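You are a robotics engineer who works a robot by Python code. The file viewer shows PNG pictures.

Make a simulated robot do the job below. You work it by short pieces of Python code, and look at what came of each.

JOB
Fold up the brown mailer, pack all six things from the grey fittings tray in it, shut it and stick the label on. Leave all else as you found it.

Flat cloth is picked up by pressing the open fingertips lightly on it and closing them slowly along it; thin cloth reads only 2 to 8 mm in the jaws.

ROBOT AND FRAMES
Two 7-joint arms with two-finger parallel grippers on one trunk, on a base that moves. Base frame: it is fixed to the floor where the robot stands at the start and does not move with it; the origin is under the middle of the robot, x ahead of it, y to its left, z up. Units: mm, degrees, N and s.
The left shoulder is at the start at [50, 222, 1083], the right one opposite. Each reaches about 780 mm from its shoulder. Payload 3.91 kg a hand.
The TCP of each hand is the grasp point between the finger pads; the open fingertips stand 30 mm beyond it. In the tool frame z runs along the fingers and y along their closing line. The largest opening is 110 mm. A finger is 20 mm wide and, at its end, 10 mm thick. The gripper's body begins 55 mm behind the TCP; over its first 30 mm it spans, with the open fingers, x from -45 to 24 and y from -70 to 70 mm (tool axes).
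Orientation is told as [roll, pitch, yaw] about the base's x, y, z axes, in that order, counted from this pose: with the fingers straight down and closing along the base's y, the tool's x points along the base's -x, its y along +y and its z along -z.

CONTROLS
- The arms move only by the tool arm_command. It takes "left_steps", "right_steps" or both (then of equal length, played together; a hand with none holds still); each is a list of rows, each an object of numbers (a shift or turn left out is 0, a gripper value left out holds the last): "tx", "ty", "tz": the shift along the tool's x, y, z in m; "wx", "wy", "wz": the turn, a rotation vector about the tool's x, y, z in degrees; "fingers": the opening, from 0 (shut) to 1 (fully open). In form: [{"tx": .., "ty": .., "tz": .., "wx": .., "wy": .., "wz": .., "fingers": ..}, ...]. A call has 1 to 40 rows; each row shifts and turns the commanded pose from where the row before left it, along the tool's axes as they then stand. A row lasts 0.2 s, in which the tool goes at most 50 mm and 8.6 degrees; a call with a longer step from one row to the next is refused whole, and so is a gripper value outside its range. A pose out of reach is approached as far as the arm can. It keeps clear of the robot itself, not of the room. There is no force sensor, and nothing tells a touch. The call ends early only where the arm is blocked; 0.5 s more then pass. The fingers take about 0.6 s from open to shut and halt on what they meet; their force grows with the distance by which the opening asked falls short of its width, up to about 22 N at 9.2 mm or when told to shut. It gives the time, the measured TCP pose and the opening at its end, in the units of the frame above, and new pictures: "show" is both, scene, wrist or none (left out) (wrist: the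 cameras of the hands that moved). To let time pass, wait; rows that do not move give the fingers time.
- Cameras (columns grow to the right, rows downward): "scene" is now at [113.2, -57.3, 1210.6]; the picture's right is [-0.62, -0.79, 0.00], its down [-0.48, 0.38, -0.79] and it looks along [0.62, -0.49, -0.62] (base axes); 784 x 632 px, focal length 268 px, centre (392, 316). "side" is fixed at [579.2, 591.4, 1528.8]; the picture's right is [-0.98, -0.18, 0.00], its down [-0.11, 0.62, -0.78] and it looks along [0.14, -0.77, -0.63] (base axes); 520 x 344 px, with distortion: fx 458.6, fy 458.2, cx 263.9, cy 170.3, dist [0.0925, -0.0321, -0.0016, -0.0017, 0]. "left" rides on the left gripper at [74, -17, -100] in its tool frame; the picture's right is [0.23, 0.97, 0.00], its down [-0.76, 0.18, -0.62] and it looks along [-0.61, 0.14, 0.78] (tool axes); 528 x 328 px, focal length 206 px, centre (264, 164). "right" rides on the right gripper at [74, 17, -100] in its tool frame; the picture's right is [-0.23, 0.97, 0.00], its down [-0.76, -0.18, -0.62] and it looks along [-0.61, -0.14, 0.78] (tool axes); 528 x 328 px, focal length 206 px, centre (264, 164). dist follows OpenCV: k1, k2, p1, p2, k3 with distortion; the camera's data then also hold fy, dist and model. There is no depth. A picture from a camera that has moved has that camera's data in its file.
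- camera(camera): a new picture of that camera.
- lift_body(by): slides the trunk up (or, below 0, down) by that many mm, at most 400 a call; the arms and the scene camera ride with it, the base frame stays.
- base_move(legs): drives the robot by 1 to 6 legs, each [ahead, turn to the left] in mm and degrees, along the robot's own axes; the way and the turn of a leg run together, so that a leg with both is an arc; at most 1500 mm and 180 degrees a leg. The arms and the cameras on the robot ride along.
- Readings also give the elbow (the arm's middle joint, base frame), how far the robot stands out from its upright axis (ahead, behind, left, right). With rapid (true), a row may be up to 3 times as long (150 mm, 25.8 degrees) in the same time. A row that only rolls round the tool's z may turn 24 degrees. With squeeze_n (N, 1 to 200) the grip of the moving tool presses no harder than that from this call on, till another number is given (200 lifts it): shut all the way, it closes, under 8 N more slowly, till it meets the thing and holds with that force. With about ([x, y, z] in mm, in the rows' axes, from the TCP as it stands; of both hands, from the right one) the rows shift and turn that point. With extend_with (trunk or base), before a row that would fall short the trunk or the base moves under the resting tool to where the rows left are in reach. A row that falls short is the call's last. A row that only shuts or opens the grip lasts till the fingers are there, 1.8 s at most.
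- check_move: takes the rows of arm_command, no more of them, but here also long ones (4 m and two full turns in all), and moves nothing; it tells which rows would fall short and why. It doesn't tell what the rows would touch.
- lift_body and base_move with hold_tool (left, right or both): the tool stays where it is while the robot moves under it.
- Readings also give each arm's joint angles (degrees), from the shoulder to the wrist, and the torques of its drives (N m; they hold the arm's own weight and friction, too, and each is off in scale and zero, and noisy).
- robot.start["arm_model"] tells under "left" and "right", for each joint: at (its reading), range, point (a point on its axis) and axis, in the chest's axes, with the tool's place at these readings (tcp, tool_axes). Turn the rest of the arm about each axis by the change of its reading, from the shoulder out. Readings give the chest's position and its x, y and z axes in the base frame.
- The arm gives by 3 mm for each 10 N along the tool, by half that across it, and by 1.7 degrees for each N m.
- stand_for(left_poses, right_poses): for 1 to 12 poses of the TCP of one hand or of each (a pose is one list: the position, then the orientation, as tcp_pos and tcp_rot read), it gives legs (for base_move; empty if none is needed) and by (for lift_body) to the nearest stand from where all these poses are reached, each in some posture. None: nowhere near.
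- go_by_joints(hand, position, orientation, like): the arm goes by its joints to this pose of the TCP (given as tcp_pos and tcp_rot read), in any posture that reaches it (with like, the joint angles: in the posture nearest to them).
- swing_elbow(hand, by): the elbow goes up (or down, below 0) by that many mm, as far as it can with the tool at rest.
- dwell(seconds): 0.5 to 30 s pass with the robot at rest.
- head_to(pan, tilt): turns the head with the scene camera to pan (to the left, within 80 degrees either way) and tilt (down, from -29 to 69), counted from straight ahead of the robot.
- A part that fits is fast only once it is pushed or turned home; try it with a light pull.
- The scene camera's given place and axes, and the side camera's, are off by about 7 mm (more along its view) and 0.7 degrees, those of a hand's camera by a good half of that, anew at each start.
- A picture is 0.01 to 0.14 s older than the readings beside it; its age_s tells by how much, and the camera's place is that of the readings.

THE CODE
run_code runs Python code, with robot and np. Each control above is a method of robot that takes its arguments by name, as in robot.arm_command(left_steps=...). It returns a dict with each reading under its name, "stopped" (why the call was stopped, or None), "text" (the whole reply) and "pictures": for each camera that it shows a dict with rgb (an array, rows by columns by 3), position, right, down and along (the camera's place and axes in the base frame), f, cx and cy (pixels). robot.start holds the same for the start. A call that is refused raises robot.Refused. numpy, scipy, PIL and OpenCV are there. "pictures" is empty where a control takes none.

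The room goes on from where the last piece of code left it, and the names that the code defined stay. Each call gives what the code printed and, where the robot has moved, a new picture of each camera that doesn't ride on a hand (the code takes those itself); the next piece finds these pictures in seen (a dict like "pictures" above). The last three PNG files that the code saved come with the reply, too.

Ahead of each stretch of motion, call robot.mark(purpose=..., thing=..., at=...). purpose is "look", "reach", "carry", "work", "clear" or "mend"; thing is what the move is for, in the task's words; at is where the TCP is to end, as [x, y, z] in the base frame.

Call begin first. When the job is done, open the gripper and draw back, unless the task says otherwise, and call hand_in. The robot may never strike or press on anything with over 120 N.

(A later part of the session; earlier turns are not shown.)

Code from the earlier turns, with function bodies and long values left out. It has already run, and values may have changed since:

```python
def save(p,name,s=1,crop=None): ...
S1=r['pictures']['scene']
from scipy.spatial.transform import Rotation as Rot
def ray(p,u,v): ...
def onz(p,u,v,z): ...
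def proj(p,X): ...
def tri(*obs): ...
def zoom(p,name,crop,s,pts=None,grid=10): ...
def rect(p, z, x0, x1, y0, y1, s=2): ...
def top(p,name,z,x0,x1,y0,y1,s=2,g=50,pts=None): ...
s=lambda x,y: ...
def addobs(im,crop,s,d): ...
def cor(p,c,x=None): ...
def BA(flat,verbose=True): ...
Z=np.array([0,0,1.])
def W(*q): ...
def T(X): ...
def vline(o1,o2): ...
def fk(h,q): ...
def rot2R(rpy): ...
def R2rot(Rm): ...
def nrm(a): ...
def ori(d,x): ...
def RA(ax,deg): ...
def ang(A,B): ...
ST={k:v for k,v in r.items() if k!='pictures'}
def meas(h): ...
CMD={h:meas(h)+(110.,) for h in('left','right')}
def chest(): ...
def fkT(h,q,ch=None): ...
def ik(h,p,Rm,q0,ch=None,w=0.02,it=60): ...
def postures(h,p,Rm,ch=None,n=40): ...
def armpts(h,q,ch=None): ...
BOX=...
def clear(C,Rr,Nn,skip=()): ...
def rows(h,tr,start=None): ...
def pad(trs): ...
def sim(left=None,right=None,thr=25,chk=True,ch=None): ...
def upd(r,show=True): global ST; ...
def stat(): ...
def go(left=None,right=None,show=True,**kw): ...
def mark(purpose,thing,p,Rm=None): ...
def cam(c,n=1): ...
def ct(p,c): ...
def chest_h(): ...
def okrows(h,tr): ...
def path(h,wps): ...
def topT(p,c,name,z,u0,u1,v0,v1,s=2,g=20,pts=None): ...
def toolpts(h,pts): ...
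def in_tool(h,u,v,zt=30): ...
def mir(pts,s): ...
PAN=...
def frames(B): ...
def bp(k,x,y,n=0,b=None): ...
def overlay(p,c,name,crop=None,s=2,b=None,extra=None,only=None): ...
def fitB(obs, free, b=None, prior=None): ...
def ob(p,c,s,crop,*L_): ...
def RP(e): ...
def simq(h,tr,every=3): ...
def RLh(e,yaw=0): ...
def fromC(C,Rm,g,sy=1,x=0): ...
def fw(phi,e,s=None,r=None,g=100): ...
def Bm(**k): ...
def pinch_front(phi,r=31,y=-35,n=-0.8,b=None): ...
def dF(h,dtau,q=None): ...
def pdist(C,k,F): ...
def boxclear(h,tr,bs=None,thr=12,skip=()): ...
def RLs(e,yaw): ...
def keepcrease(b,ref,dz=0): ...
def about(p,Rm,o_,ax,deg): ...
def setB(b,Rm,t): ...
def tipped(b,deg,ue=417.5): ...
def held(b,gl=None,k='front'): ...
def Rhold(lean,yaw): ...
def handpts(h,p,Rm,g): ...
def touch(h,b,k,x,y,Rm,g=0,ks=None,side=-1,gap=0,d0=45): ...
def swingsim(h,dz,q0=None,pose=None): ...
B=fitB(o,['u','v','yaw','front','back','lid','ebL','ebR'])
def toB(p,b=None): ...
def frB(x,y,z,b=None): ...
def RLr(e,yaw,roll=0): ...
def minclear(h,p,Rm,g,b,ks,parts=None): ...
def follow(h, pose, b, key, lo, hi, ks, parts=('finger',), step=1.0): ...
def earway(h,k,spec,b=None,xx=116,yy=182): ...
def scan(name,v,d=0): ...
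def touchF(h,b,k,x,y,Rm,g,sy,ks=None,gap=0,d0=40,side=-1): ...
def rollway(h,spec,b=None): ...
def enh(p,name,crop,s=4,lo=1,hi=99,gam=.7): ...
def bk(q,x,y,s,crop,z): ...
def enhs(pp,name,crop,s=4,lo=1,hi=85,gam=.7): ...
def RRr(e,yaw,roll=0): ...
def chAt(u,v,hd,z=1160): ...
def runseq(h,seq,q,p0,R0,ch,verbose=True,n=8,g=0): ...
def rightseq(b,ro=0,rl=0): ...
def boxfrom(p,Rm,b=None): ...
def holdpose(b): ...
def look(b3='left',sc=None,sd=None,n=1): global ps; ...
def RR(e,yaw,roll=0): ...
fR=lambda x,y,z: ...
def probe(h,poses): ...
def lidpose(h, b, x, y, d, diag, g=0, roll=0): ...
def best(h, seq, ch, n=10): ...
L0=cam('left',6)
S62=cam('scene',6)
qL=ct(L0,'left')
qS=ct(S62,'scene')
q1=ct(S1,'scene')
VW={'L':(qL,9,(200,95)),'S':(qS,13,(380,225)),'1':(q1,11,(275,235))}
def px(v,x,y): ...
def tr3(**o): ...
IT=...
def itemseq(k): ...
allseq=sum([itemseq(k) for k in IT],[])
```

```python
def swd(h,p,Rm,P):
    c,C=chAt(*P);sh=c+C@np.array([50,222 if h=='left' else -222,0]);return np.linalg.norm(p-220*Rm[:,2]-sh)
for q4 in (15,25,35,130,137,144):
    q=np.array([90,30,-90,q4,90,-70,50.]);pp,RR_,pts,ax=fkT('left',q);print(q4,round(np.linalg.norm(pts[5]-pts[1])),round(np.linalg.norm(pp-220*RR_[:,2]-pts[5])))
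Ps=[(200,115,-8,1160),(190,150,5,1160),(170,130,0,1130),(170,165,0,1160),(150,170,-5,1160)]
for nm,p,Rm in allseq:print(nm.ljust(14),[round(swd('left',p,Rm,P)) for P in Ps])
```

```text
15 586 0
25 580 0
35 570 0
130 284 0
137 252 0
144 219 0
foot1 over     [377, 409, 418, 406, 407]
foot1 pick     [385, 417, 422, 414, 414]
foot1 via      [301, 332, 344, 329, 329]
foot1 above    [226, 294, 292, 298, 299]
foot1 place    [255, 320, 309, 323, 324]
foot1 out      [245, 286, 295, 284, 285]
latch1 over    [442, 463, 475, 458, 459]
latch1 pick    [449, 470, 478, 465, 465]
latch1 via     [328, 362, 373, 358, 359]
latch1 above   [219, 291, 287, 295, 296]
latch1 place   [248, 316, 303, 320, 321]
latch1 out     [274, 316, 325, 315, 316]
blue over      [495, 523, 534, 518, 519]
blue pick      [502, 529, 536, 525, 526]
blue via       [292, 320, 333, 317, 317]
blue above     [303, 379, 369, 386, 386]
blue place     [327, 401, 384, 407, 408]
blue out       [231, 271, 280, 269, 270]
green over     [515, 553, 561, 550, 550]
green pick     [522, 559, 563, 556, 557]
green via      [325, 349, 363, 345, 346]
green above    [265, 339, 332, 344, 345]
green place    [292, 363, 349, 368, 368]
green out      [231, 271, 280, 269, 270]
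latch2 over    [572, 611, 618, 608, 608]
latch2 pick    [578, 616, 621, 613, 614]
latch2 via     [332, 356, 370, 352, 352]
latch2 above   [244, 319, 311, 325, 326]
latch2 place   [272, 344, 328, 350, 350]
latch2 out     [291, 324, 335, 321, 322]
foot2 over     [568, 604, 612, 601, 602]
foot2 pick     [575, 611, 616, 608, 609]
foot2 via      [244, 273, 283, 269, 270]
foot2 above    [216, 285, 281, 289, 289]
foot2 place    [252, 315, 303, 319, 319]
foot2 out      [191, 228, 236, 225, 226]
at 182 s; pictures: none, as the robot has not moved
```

```python
IT['foot1'].update(spot=(2,-74),lean=5);IT['foot2'].update(spot=(52,-74),lean=24)
IT['blue'].update(spot=(36,-8),lean=12);IT['green'].update(spot=(36,62),lean=8)
IT['latch1'].update(lean=-8);IT['latch2'].update(lean=14)
def itemseq(k):
    d=IT[k];Rp=Rhold(d['lean'],d['yaw']);pp=np.array([*d['c'],d['z']],float);Rq=Rhold(d['lean'],B['yaw']+d['pyaw']);pq=frB(*d['spot'],d['z']-853)
    return [(k+' over',pp+[0,0,60],Rp),(k+' pick',pp,Rp),(k+' via',np.array([565,470,945.]),Rhold(d['lean']*.6,(d['yaw']+B['yaw']+d['pyaw'])/2)),(k+' above',pq+[-8,0,88],Rq),(k+' place',pq,Rq),(k+' up',pq+[-8,0,80],Rq),(k+' out',np.array([555,440,945.]),Rhold(3,B['yaw']+d['pyaw']/2))]
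allseq=sum([itemseq(k) for k in IT],[])
Ps=[(205,120,-9,1160),(205,120,-9,1185),(205,135,-7,1160)]
for nm,p,Rm in allseq:
    d=[round(swd('left',p,Rm,P)) for P in Ps]
    if min(d)<260 or max(d)>550:print(nm.ljust(14),d)
for P in Ps:
    ch=chAt(*P);q=np.array(ST['left_joint angles']);p0,R0=fkT('left',q,ch)[:2]
    w_,qs=runseq('left',allseq,q,p0,R0,ch,P==Ps[0],n=5);qs=np.array(qs);print(P,w_,'min',qs.min(0).round(0),'max',qs.max(0).round(0))
```

```text
latch1 above   [231, 232, 245]
latch1 place   [253, 263, 266]
latch1 up      [231, 233, 245]
latch2 over    [559, 561, 558]
latch2 pick    [565, 570, 565]
latch2 above   [240, 241, 255]
latch2 up      [240, 242, 255]
foot2 over     [558, 561, 557]
foot2 pick     [566, 571, 565]
foot2 via      [255, 257, 254]
   foot1 over [  98.   93. -101.  108.   86.  -82.   30.] 0.0 elb [ 341.  625. 1157.] ('table', 'cam') 175
   foot1 pick [  92.   91. -108.  106.   83.  -71.   31.] 0.0 elb [ 351.  623. 1154.] ('table', 'cam') 115
   foot1 via [100.  98. -98. 127.  88. -90.  44.] 0.0 elb [ 314.  629. 1153.] ('table', 'cam') 204
   foot1 above [ 98.  34. -97. 125.  89. -86. 106.] 0.0 elb [ 565.  441. 1192.] ('label', 'finger') 132
   foot1 place [  88.   33. -105.  121.   75.  -78.  106.] 0.0 elb [ 569.  434. 1146.] ('label', 'body') 83
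   foot1 up [ 97.  34. -97. 125.  88. -85. 106.] 0.0 elb [ 565.  440. 1188.] ('label', 'finger') 130
   foot1 out [ 101.   96. -100.  132.   88.  -90.   51.] 0.0 elb [ 325.  628. 1154.] ('table', 'cam') 204
   latch1 over [  98.   90. -103.   90.   87.  -93.  -22.] 0.0 elb [ 358.  622. 1159.] ('table', 'flange') 179
   latch1 pick [  92.   87. -108.   87.   88.  -81.  -21.] 0.0 elb [ 368.  619. 1155.] ('table', 'flange') 119
   latch1 via [ 101.   93. -100.  124.   89.  -96.  -17.] 0.0 elb [ 342.  625. 1158.] ('table', 'flange') 208
   latch1 above [ 99.  55. -99. 142.  94. -93.  11.] 0.0 elb [ 508.  533. 1187.] ('label', 'body') 200
   latch1 place [  87.   53. -109.  137.   75.  -85.   11.] 0.0 elb [ 516.  525. 1145.] ('table', 'flange') 119
   latch1 up [  98.   55. -100.  142.   92.  -92.   11.] 0.0 elb [ 509.  532. 1183.] ('label', 'body') 196
   latch1 out [101.  97. -99. 130.  90. -89.   4.] 0.0 elb [ 321.  628. 1154.] ('table', 'cam') 204
   blue over [  97.   81. -104.   76.   95.  -72.  -10.] 0.0 elb [ 401.  608. 1164.] ('table', 'cam') 163
   blue pick [  90.   78. -107.   74.   98.  -62.  -12.] 0.0 elb [ 411.  604. 1154.] ('table', 'cam') 103
   blue via [102. 102. -99. 130.  85. -87.  33.] 0.0 elb [ 296.  630. 1148.] ('table', 'cam') 197
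   blue above [ 100.   49. -100.  133.   81.  -86.   99.] 0.0 elb [ 528.  508. 1191.] ('label', 'body') 150
   blue place [  89.   47. -108.  128.   65.  -78.  101.] 0.0 elb [ 535.  500. 1149.] ('label', 'body') 94
   blue up [  99.   49. -101.  133.   79.  -85.   99.] 0.0 elb [ 528.  508. 1188.] ('label', 'body') 144
   blue out [ 103.   96. -101.  132.   88.  -90.   51.] 0.0 elb [ 325.  628. 1153.] ('table', 'cam') 204
   green over [  97.   69. -104.   73.  103.  -84.  -96.] 0.0 elb [ 455.  579. 1170.] ('card', 'body') 138
   green pick [  89.   67. -106.   70.  104.  -75.  -98.] 0.0 elb [ 463.  574. 1153.] ('card', 'body') 108
   green via [ 103.  100. -101.  125.   91.  -89.  -17.] 0.0 elb [ 304.  629. 1149.] ('table', 'cam') 202
   green above [ 102.   66. -102.  135.   85.  -85.   85.] 0.0 elb [ 468.  569. 1184.] ('label', 'body') 189
   green place [  90.   63. -109.  131.   69.  -75.   87.] 0.0 elb [ 480.  561. 1154.] ('table', 'cam') 110
   green up [ 101.   65. -102.  135.   83.  -84.   85.] 0.0 elb [ 468.  569. 1182.] ('label', 'body') 184
   green out [ 104.   96. -102.  132.   88.  -90.   51.] 0.0 elb [ 325.  628. 1153.] ('table', 'cam') 204
   latch2 over [  92.   55. -102.   43.  108.  -72.  -40.] 0.0 elb [ 510.  533. 1161.] ('card', 'finger') 109
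   latch2 pick [  84.   53. -102.   39.  111.  -66.  -43.] 0.0 elb [ 516.  523. 1134.] ('card', 'body') 90
   latch2 via [ 103.  103. -100.  125.   93.  -86.  -28.] 0.0 elb [ 292.  630. 1146.] ('table', 'cam') 195
   latch2 above [ 100.   50. -101.  140.   88.  -69.   15.] 0.0 elb [ 524.  513. 1193.] ('label', 'body') 168
   latch2 place [  88.   48. -110.  135.   70.  -62.   15.] 0.0 elb [ 532.  504. 1147.] ('table', 'cam') 97
   latch2 up [  99.   50. -102.  140.   87.  -69.   15.] 0.0 elb [ 525.  512. 1189.] ('label', 'body') 163
   latch2 out [ 107.   97. -105.  130.   90.  -90.    4.] 0.0 elb [ 321.  628. 1150.] ('table', 'cam') 204
   foot2 over [  93.   56. -108.   44.   93.  -58.   23.] 0.0 elb [ 506.  537. 1164.] ('card', 'body') 126
   foot2 pick [  85.   53. -107.   39.   96.  -51.   21.] 0.0 elb [ 514.  525. 1136.] ('table', 'cam') 78
   foot2 via [ 109.  105. -107.  136.   76.  -87.   56.] 0.0 elb [ 282.  629. 1136.] ('table', 'cam') 184
   foot2 above [ 103.   32. -106.  129.   71.  -85.  114.] 0.0 elb [ 565.  429. 1215.] ('label', 'finger') 94
   foot2 place [  93.   29. -114.  123.   56.  -79.  117.] 0.0 elb [ 575.  417. 1165.] ('label', 'body') 70
   foot2 up [ 102.   31. -107.  128.   70.  -85.  114.] 0.0 elb [ 567.  428. 1211.] ('label', 'finger') 92
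   foot2 out [ 112.   96. -110.  132.   87.  -91.   51.] 0.0 elb [ 326.  627. 1148.] ('table', 'cam') 204
(205, 120, -9, 1160) [2, 0, 70, ('label', 'body')] min [  84.   29. -114.   39.   56.  -96.  -98.] max [112. 105. -97. 142. 111. -51. 117.]
(205, 120, -9, 1185) [3, 0, 70, ('label', 'body')] min [  81.   26. -121.   35.   54.  -91.  -99.] max [118. 106. -99. 141. 115. -47. 120.]
(205, 135, -7, 1160) [5, 0, 70, ('label', 'body')] min [  83.   24. -113.   39.   57.  -95.  -96.] max [109.  98. -96. 139. 108. -52. 116.]
at 182 s; pictures: none, as the robot has not moved
```

```python
def basenow():
    x,y,h=ST['robot x, y, heading'];p=T(np.array([x,y,0.]));return p[0],p[1],h+13.3
def basesim(legs,b=None,thr=45):
    u,v,hd=basenow();G=[]
    for h in CMD:
        a=handpts(h,*CMD[h]);c_=armpts(h,np.array(ST[h+'_joint angles']));G.append((h,(np.r_[a[0],c_[0]]-[u,v,0])@RA(Z,hd),np.r_[a[1],c_[1]],a[2]+c_[2]))
    F=frames(b or B);out={}
    for j,(s,t) in enumerate(legs):
        for i in range(12):
            hd+=t/24;u+=s/12*np.cos(np.radians(hd));v+=s/12*np.sin(np.radians(hd));hd+=t/24
            for h,C,Rr,Nn in G:
                X=C@RA(Z,hd).T+[u,v,0];cl=clear(X,Rr,Nn)
                for k in PAN:
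                    d=pdist(X,k,F)-Rr;cl[(k,Nn[d.argmin()])]=d.min()
                for k,d in cl.items():
                    if d<thr and d<out.get((h,)+k,(1e9,))[0]:out[(h,)+k]=(round(d),j,i)
        print('after leg',j,round(u),round(v),round(hd,1))
    print(out)
print(basenow());basesim([[0,36],[153,0],[0,-32]]);basesim([[0,40],[125,0],[30,-36]])
def armbox(h,tr,b=None,thr=30):
    q=np.array(ST[h+'_joint angles']);F=frames(b or B);out={}
    for i,(p,Rm,g) in enumerate(tr):
        q,e=ik(h,p,Rm,q);C,Rr,Nn=armpts(h,q)
        for k in('lid','tuck','dL','dR'):
            d=pdist(C,k,F)-Rr;j=d.argmin()
            if d[j]<thr and d[j]<out.get((k,Nn[j]),(1e9,))[0]:out[(k,Nn[j])]=(round(d[j]),i)
    print(h,'arm vs box',out)
```

```text
(np.float64(65.71130970685303), np.float64(66.29497550048603), -10.899999999999999)
after leg 0 66 66 25.1
after leg 1 204 131 25.1
after leg 2 204 131 -6.9
{('right', 'wall', 'elbow'): (42, 0, 0), ('right', 'dR', 'body'): (27, 1, 11), ('right', 'tuck', 'body'): (43, 1, 11)}
after leg 0 66 66 29.1
after leg 1 175 127 29.1
after leg 2 204 133 -6.9
{('right', 'wall', 'elbow'): (43, 0, 0), ('right', 'dR', 'body'): (22, 1, 11)}
at 182 s; pictures: none, as the robot has not moved
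```

```python
def resync():
    for h in CMD:CMD[h]=meas(h)+(CMD[h][2],)
robot.mark(purpose='reach',thing='things in the grey fittings tray',at=[round(float(a),1) for a in W(np.array([605,500,1040.]))])
r=robot.base_move(legs=[[0,22]]);upd(r);resync();print(basenow())
pS=cam('scene',2);pl=cam('left',2);save(pS,'a.png',2);save(pl,'c.png',2.5)
```

```text
left tip [ 285.1  584.  1011.4] off [-179.9  122.     1.4] rot [-0.   0.1 22.2] g 69.9 q [106. 105. -89. 122.  87. -95.  35.] elb [ -37.  571. 1142.] tq [3.46, -3.67, 5.16, -0.34, -0.1, 0.05, 0.08]
right tip [431.3 -88.2 999.8] off [ 86.3 126.8  -0.2] rot [-0.4 -0.3 22.1] g 30.2 q [  65.   80.  -55.  125.  -66.   81. -138.] elb [ 279. -417. 1136.] tq [5.9, 3.35, 4.63, 0.34, 0.45, -0.44, -0.03]
t 183.9 chest [  66.   65. 1157.]
(np.float64(67.68081344605038), np.float64(61.00620862896601), 10.8)
at 184 s; pictures: scene, side, a.png, c.png
```

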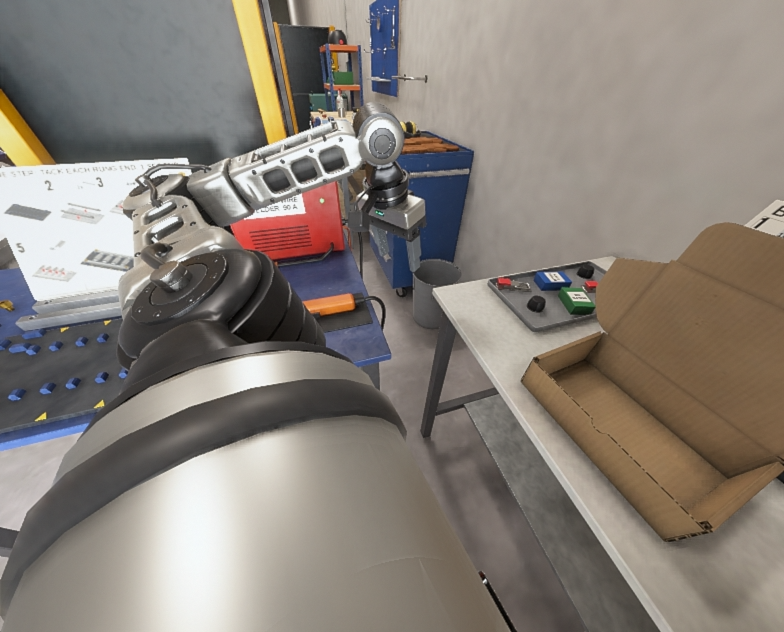

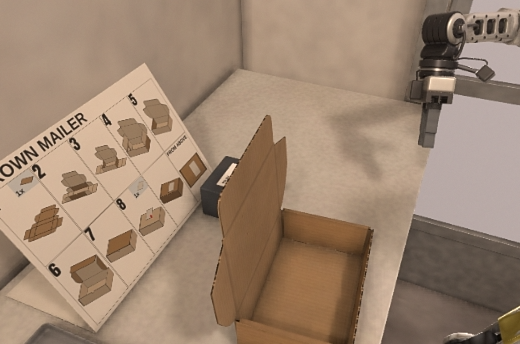

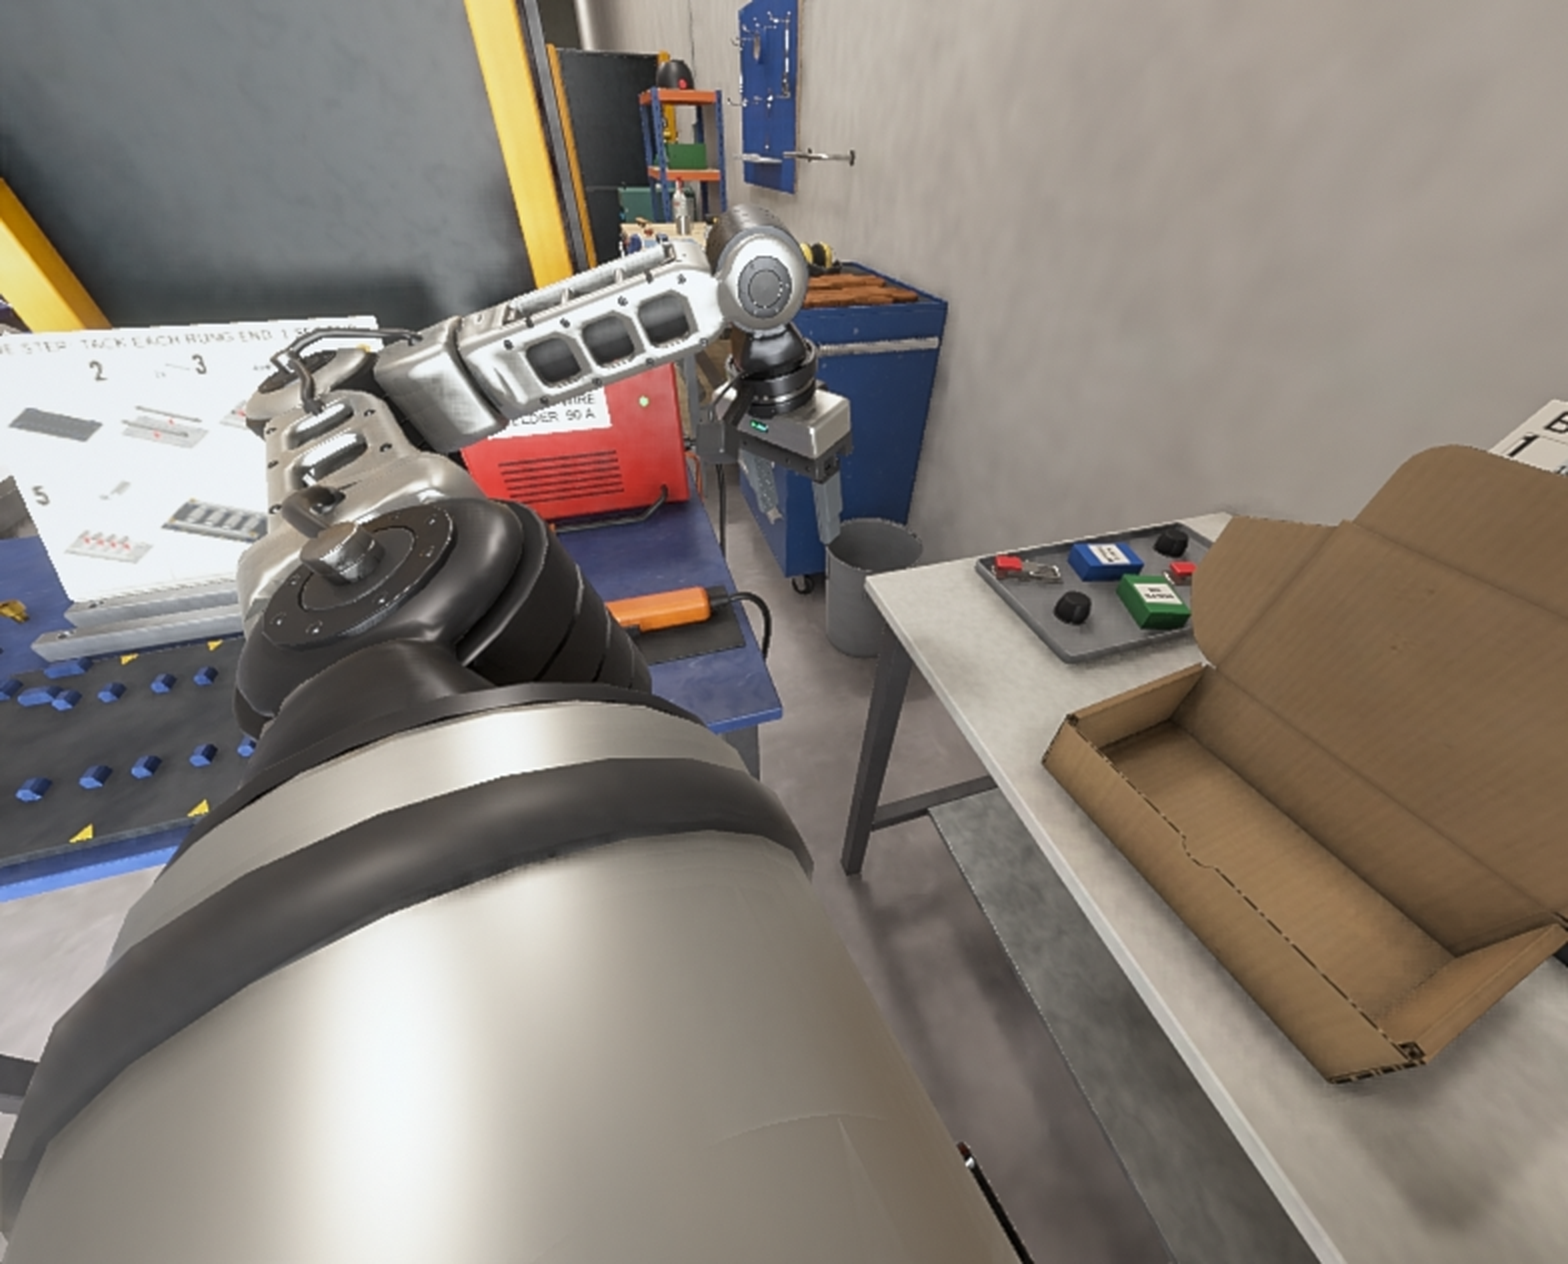

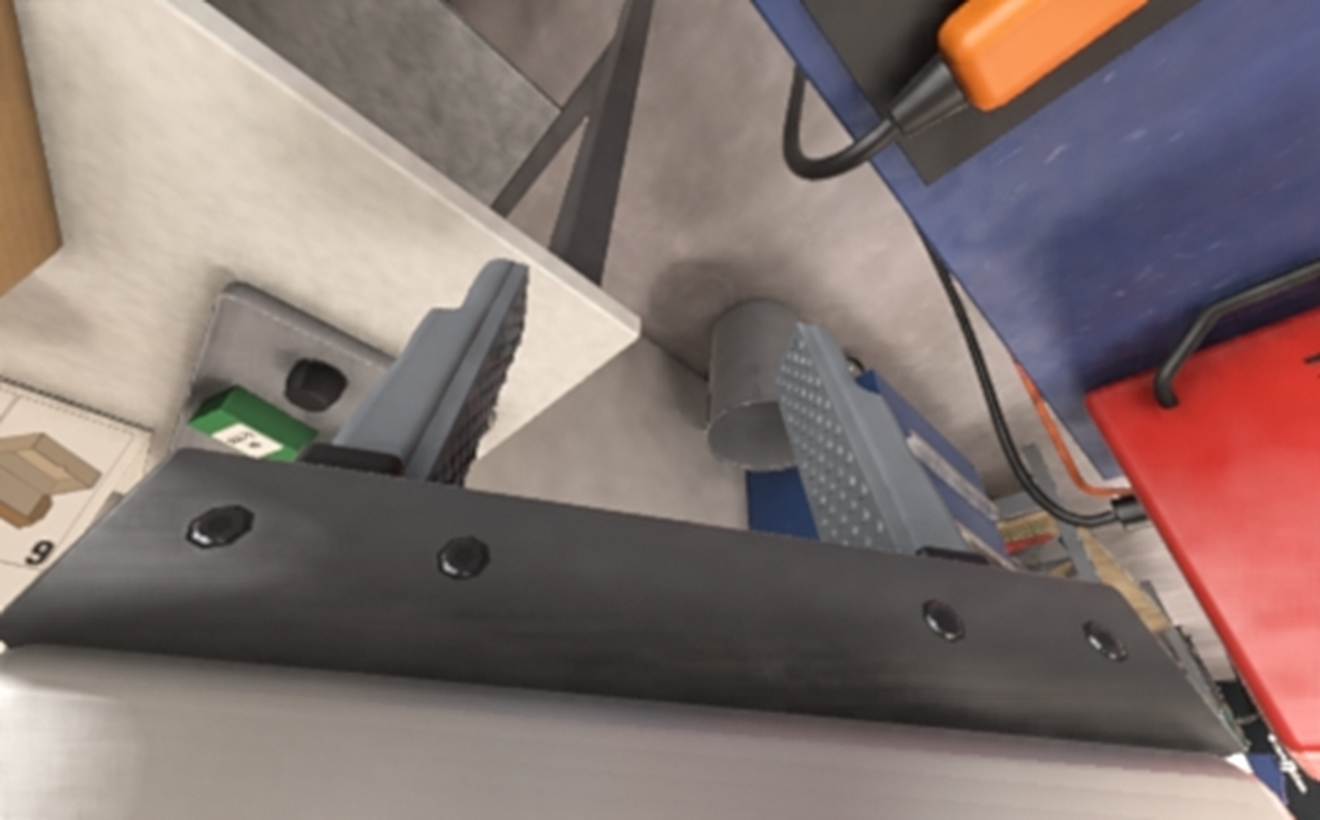

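```python
S83=cam('scene',6)
def basenow():
    c,C=chest();return c[0],c[1],np.degrees(np.arctan2(C[1,0],C[0,0]))
print(basenow())
r=robot.base_move(legs=[[0,14],[152,0],[0,-32]]);upd(r);resync();print(basenow())
r=robot.head_to(pan=36,tilt=48);upd(r,False)
pS=cam('scene',3);pl=cam('left',4);overlay(pS,'scene','a.png',(200,120,660,480),3);save(pl,'c.png',2.5)
```

```text
(np.float64(65.88475351179858), np.float64(64.69187935660507), np.float64(10.978933579761085))
left tip [ 574.3  556.5 1011.4] off [289.2 -27.5   0. ] rot [  0.1  -0.2 -17.7] g 69.9 q [106. 105. -88. 121.  87. -95.  35.] elb [ 263.  641. 1144.] tq [3.94, -2.77, 4.95, 0.09, -0.11, 0.23, -0.02]
right tip [ 505.3 -128.6  999.5] off [ 74.  -40.3  -0.3] rot [  0.    0.  -17.9] g 30.2 q [  65.   80.  -55.  125.  -66.   81. -138.] elb [ 260. -393. 1138.] tq [6.76, 2.5, 4.52, -0.25, 0.33, -0.25, 0.06]
t 187.8 chest [ 204.  129. 1158.]
(np.float64(203.95149947730891), np.float64(129.18384520115998), np.float64(-6.887226461903245))
at 189 s; pictures: scene, side, a.png, c.png
```

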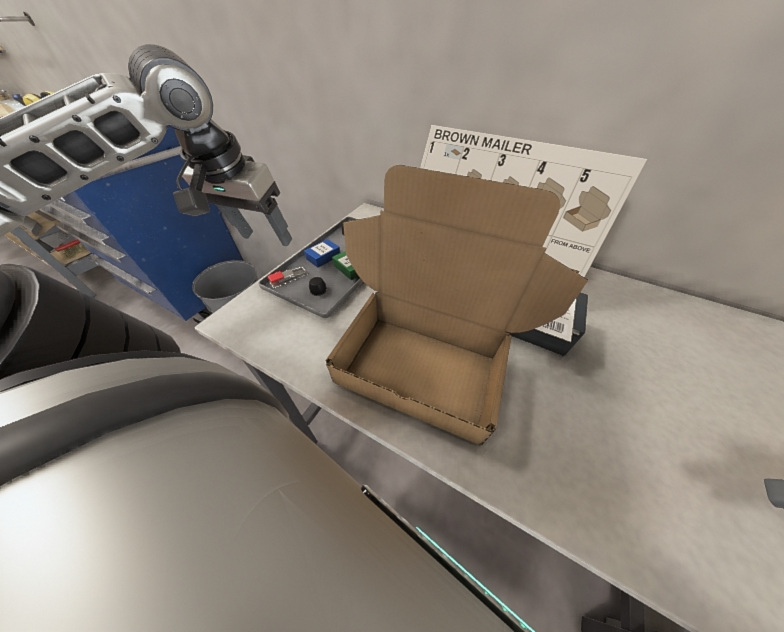

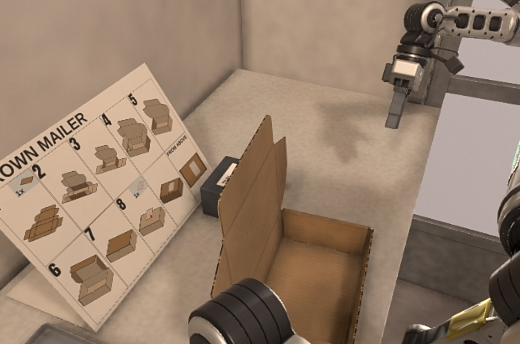

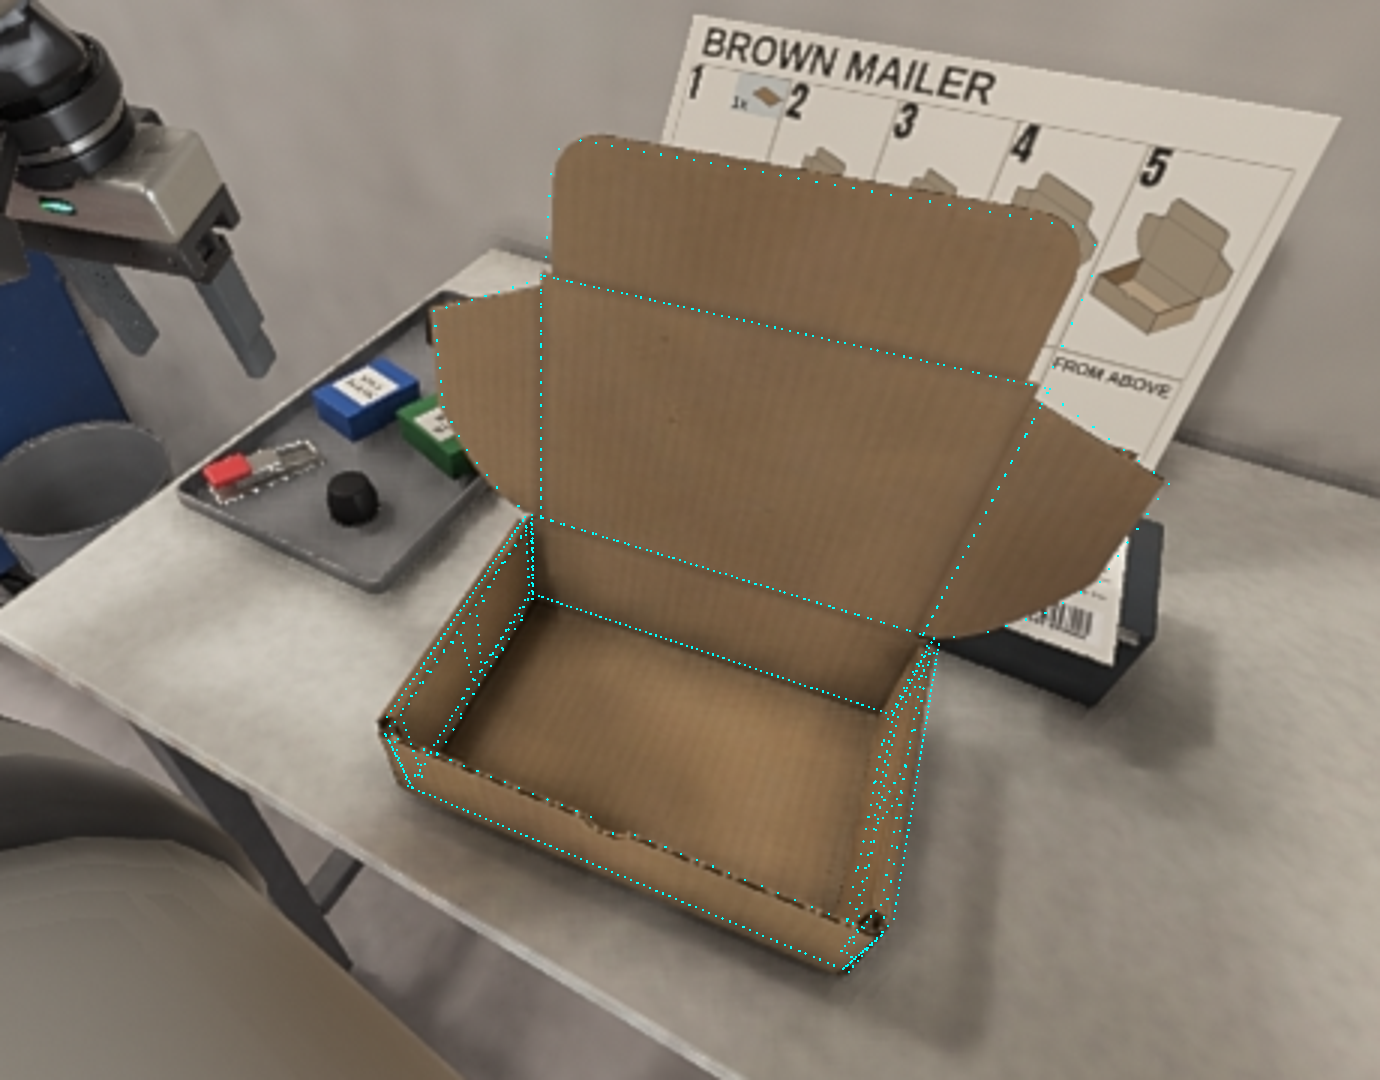

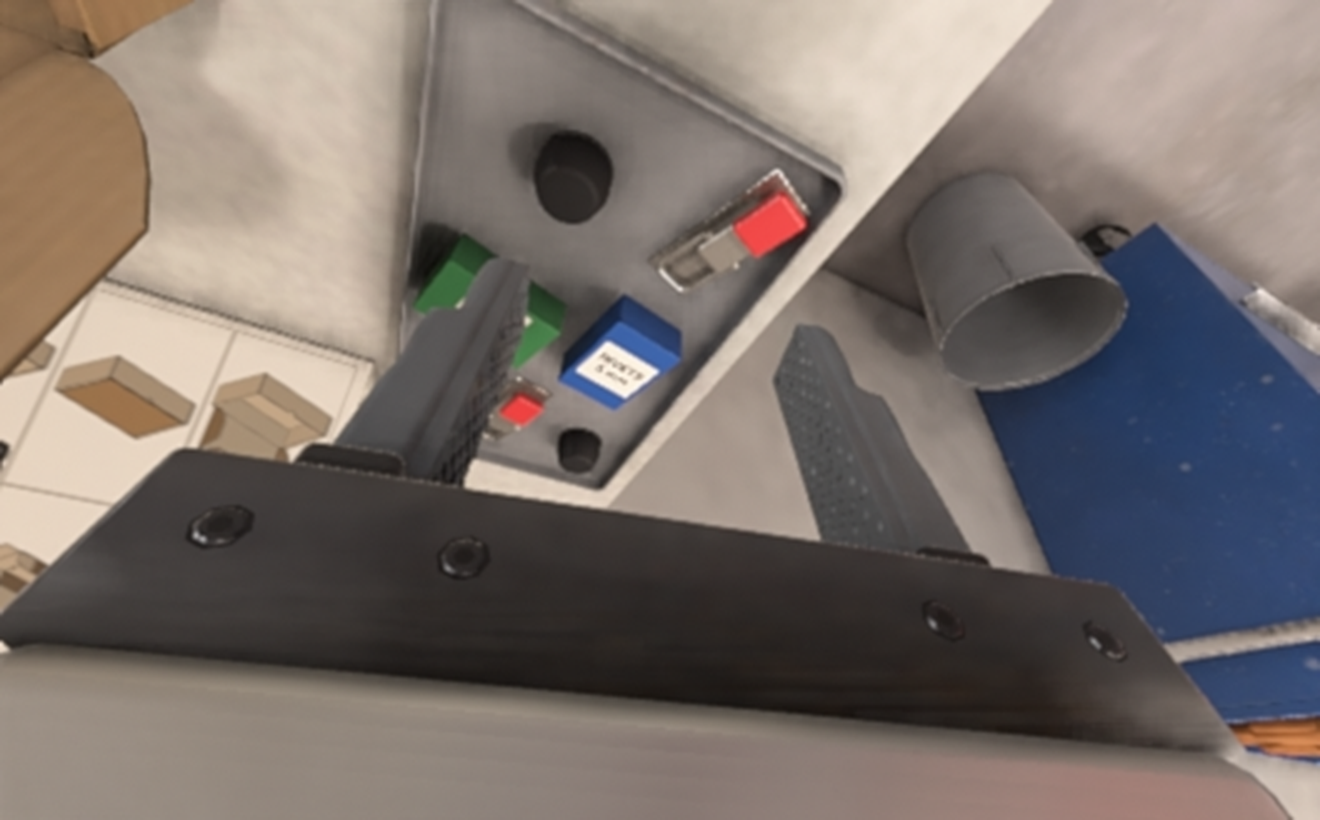

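```python
L1=cam('left',8);S36=cam('scene',6)
zoom(L1,'a.png',(200,45,340,200),8,grid=10);zoom(S36,'b.png',(255,235,365,320),13,grid=10)
```

```text
at 189 s; pictures: a.png, b.png
```

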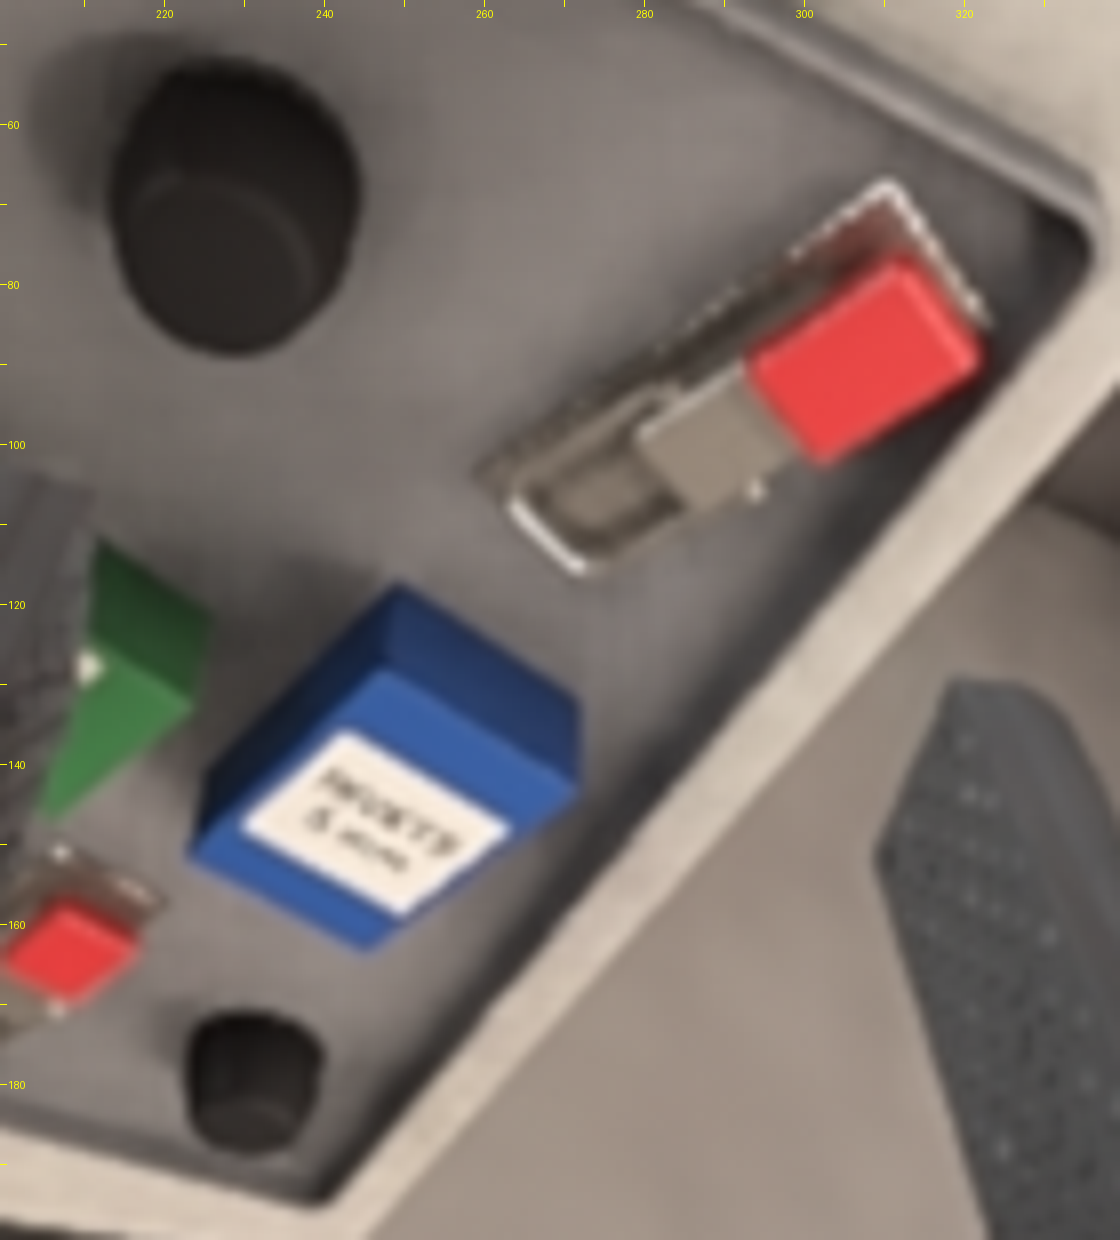

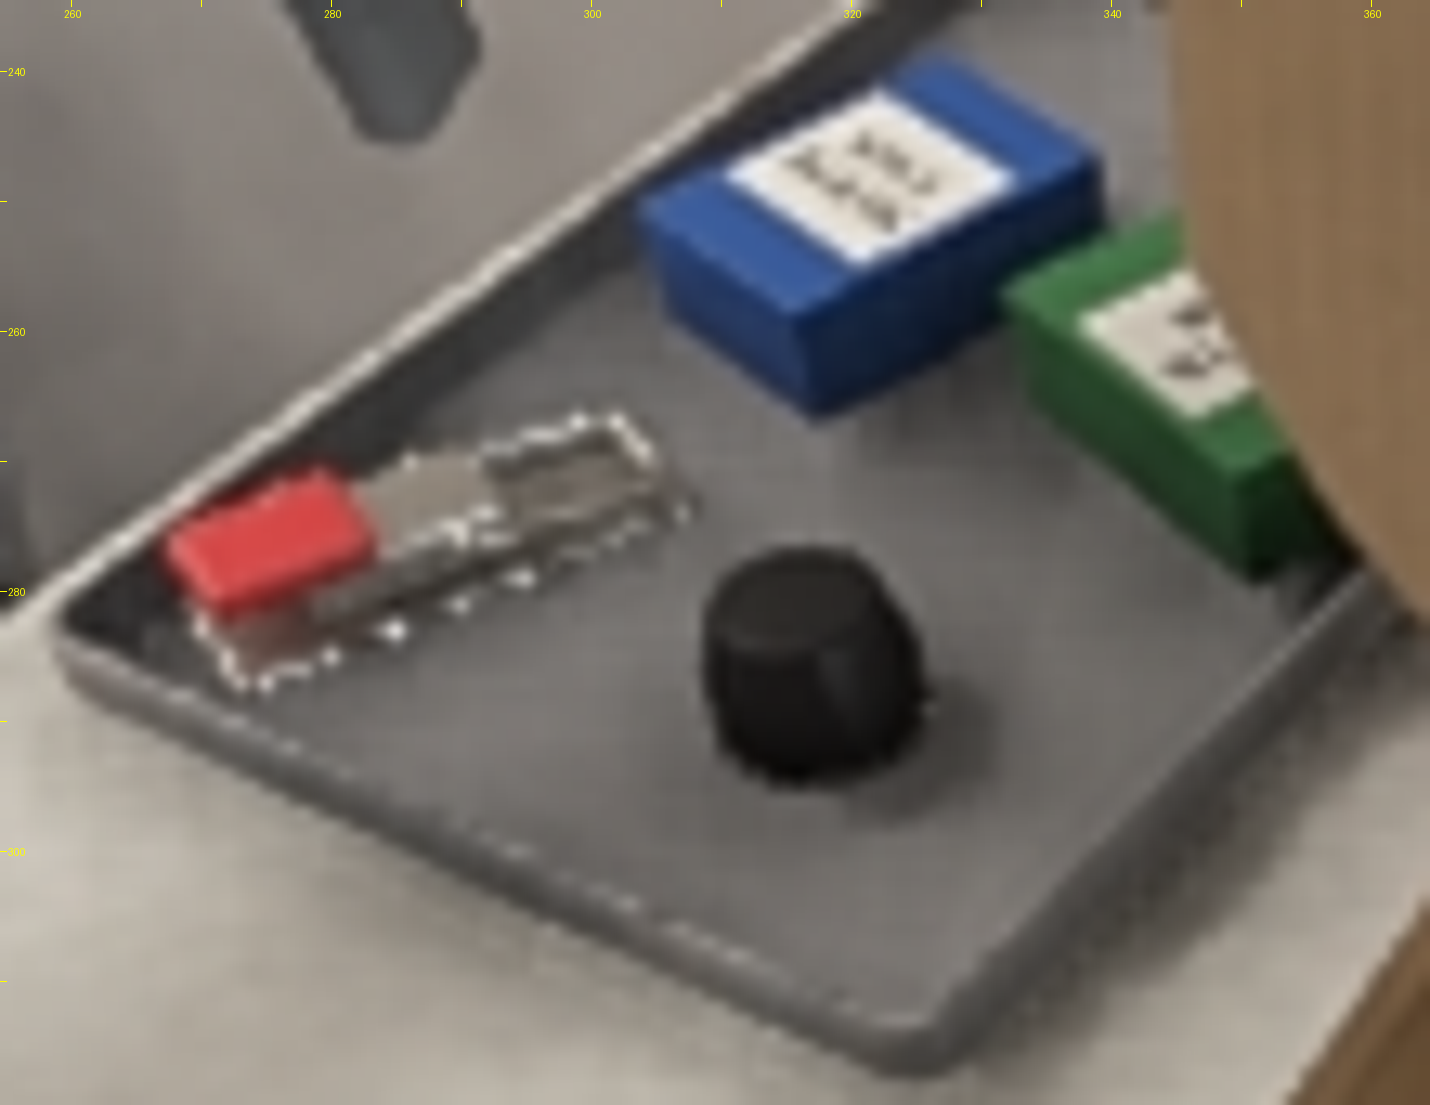

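```python
VW['M']=(ct(L1,'left'),8,(200,45));VW['T']=(ct(S36,'scene'),13,(255,235))
for nm,o in [('plate nr',dict(M=(886,182),T=(243,688))),('plate fr',dict(M=(470,470),T=(695,508))),('red top nr',dict(M=(897,272),T=(222,603))),('red top nl',dict(M=(980,362),T=(167,543))),('red top fl',dict(M=(822,465),T=(322,468))),('red top fr',dict(M=(748,368),T=(376,530))),('loop r',dict(M=(513,507),T=(650,457))),('loop l',dict(M=(582,572),T=(615,420))),('lever end r',dict(M=(640,432),T=(500,512))),
  ('foot top',dict(M=(222,265),T=(792,600),L=(618,530))),('blue top nr',dict(M=(380,668),T=(800,322),L=(728,765))),('blue top nl',dict(M=(580,792),T=(635,205),L=(890,838))),('blue top fl',dict(M=(365,953),T=(938,52),L=(700,952))),('blue top fr',dict(M=(185,858),T=(1103,155),L=(547,885))),('blue bot',dict(M=(398,582),T=(818,422),L=(735,673))),('green top nl',dict(M=(195,708),T=(1003,293),L=(567,785))),('foot2 top',dict(M=(250,1127),S=(1052,155),v1=(845,80))),('red2',dict(M=(70,958),L=(425,948),v1=(925,185)))]:
    print(nm,*tr3(**o))
print('plate',[onz(*px('M',*p),855).round(1) for p in[(886,182),(990,325),(470,470)]],'foot base',[onz(*px('M',*p),853).round(1) for p in[(108,190),(361,185),(240,57)]],'foot top',[onz(*px('M',*p),879).round(1) for p in[(122,250),(320,275),(210,175),(235,356)]],'foot2',[onz(*px('M',*p),853).round(1) for p in[(186,1065),(324,1058),(255,1010)]])
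print('rim',[onz(*px('M',*p),866).round(1) for p in[(1097,260),(700,750),(330,1207)]])
```

```text
plate nr [580.8 618.9 856.5] [0.4, 0.4]
plate fr [659.5 582.4 857.2] [0.8, 0.8]
red top nr [586.5 623.7 870.2] [0.4, 0.4]
red top nl [593.7 645.2 869.4] [0.3, 0.3]
red top fl [619.8 631.6 873.8] [0.2, 0.2]
red top fr [610.9 610.5 873.7] [0.7, 0.7]
loop r [658.6 590.7 865.6] [0.1, 0.1]
loop l [669.9 610.9 859.3] [0.4, 0.4]
lever end r [633.  603.5 866. ] [0.4, 0.4]
foot top [628.6 527.9 880.7] [0.3, 0.2, 0.4]
blue top nr [693.4 580.5 879.9] [0.6, 1.5, 1.4]
blue top nl [702.9 628.  882.5] [0.5, 0.6, 0.3]
blue top fl [772.3 609.1 884.3] [0.8, 0.4, 0.8]
blue top fr [765.6 563.4 879.5] [1.1, 0.7, 0.9]
blue bot [692.5 581.5 855.3] [0.7, 0.6, 1.0]
green top nl [719.1 551.6 880.2] [1.4, 1.0, 0.4]
foot2 top [863.6 610.4 882.8] [0.7, 2.7, 2.5]
red2 [823.5 549.6 873.4] [0.7, 0.3, 0.5]
plate [array([581.8, 619.4, 855. ]), array([594.1, 649.5, 855. ]), array([662.1, 582.9, 855. ])] foot base [array([641.4, 507.8, 853. ]), array([621.5, 544.9, 853. ]), array([611.2, 520.8, 853. ])] foot top [array([634. , 513.4, 879. ]), array([623.9, 542. , 879. ]), array([616.5, 522.1, 879. ]), array([643.3, 534.6, 879. ])] foot2 [array([887.8, 594.2, 853. ]), array([864.2, 628.1, 853. ]), array([851.6, 603.1, 853. ])]
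rim [array([572.9, 651.8, 866. ]), array([695.7, 652.3, 866. ]), array([922.4, 653.3, 866. ])]
at 189 s; pictures: none, as the robot has not moved
```

```python
BOX['tray']=([567,455,850],[925,654,853.5])
IT['foot1'].update(c=(630.5,527.3),z=857,w=41,g=62,yaw=6,lean=5,gr=52)
IT['latch1'].update(c=(629,614.3),z=857.5,w=24,g=38,yaw=-24.7,lean=-6,gr=40,spot=(-42,50))
IT['blue'].update(c=(733.5,595.3),z=860,yaw=-14,g=64,gr=59)
IT['green'].update(c=(730.5,508.5),z=860,g=70,gr=60)
IT['latch2'].update(z=857.5,g=44,gr=40);IT['foot2'].update(c=(872,612),z=860,g=62,gr=52)
def pickpose(k): d=IT[k];return np.array([*d['c'],d['z']],float),Rhold(d['lean'],d['yaw'])
def placepose(k): d=IT[k];return frB(*d['spot'],d['z']-853+d.get('dz',0)),Rhold(d['lean'],B['yaw']+d['pyaw'])
def Rmix(Ra,Rb,s): return Ra@Rot.from_rotvec(Rot.from_matrix(Ra.T@Rb).as_rotvec()*s).as_matrix()
def check(h,tr,thr=14,chk=True,skip=()):
    boxclear(h,tr,B,thr=thr,skip=('base','efL','efR','ebL','ebR','topL','topR')+tuple(skip));armbox(h,tr,thr=25)
    sim(*((tr,None) if h=='left' else (None,tr)),thr=15,chk=chk)
pp,Rp=pickpose('foot1');g=IT['foot1']['g']
t1=path('left',[(1.1,pp+[-4,1,52],Rp,g),(.7,pp,Rp,g),(.2,None,None,g),(.7,None,None,0)])
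sv=CMD['left'];CMD['left']=t1[-1]
pq,Rq=placepose('foot1')
t2=path('left',[(.5,pp+[-4,-2,35],Rp,0),(.6,np.array([575,475,938.]),Rp,0),(.6,frB(-8,140,98),Rq,0),(1.1,frB(0,-60,60),Rq,0),(.7,pq,Rq,0)])
CMD['left']=sv
check('left',t1+t2)
for p,Rm,g in t2:print(toB(p).round(0),end=' ')
```

```text
left vs box {('dL', 'body'): (5.3, 18)}
left arm vs box {}
n 32 near {('left', 'tray', 'finger'): (np.float64(3.0), 9), ('left', 'table', 'finger'): (np.float64(6.5), 9)} hands (np.float64(198.1), 'body', 'finger', 31)
left q [  87.   29. -104.  118.   76.  -79.  105.] elbow [ 563.  436. 1140.] max step 45 2.7
every row is in reach
[105. 288.  14.] [104. 287.  30.] [ 99. 285.  46.] [ 82. 273.  63.] [ 59. 255.  79.] [ 39. 234.  87.] [ 18. 203.  93.] [ -1. 167.  97.] [ -9. 131.  98.] [-10.  90.  95.] [-9. 45. 90.] [-6.  2. 82.] [ -3. -33.  73.] [ -1. -56.  64.] [  1. -64.  52.] [  1. -69.  33.] [  2. -73.  14.] [  2. -74.   4.]
at 189 s; pictures: scene, side
```

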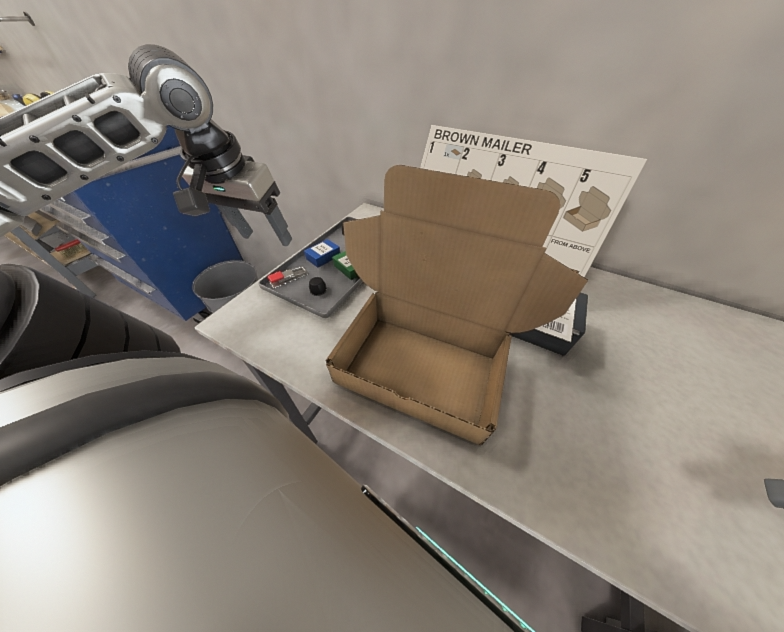

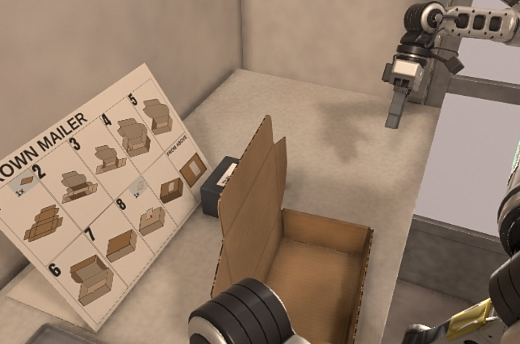

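```python
mark('reach','rubber foot in the grey fittings tray',t1);r=go(t1)
pl=cam('left',3);save(pl,'c.png',2.5);L2=pl
t2=path('left',[(.5,pp+[-5,0,35],Rp,0),(.6,np.array([556,485,938.]),Rp,0),(.6,frB(-14,140,98),Rq,0),(1.1,frB(0,-62,58),Rq,0),(.7,pq,Rq,0)])
check('left',t2,chk=False)
```

```text
left tip [630.9 527.7 856.5] off [ 0.4  0.4 -0.5] rot [-0.1  0.1 -0. ] g 38.1 q [  88.   86. -105.  105.   83.  -70.   33.] elb [ 355.  635. 1156.] tq [7.71, 0.77, 5.03, 0.62, 0.1, 0.1, 0.01]
right tip [ 505.1 -128.7  999.5] off [-0.2 -0.1  0. ] rot [0. 0. 0.] g 30.2 q [  63.   80.  -55.  125.  -67.   80. -139.] elb [ 259. -391. 1143.] tq [6.24, 3.25, 4.55, 0.05, 0.39, -0.34, 0.02]
t 192.7 chest [ 205.  129. 1164.]
left vs box {}
left arm vs box {}
n 18 near {('left', 'tray', 'finger'): (np.float64(12.9), 0), ('left', 'table', 'finger'): (np.float64(6.5), 17)} hands (np.float64(198.0), 'body', 'finger', 16)
left q [  85.   29. -103.  118.   74.  -80.  104.] elbow [ 563.  437. 1135.] max step 46 0.0
at 193 s; pictures: scene, side, c.png
```

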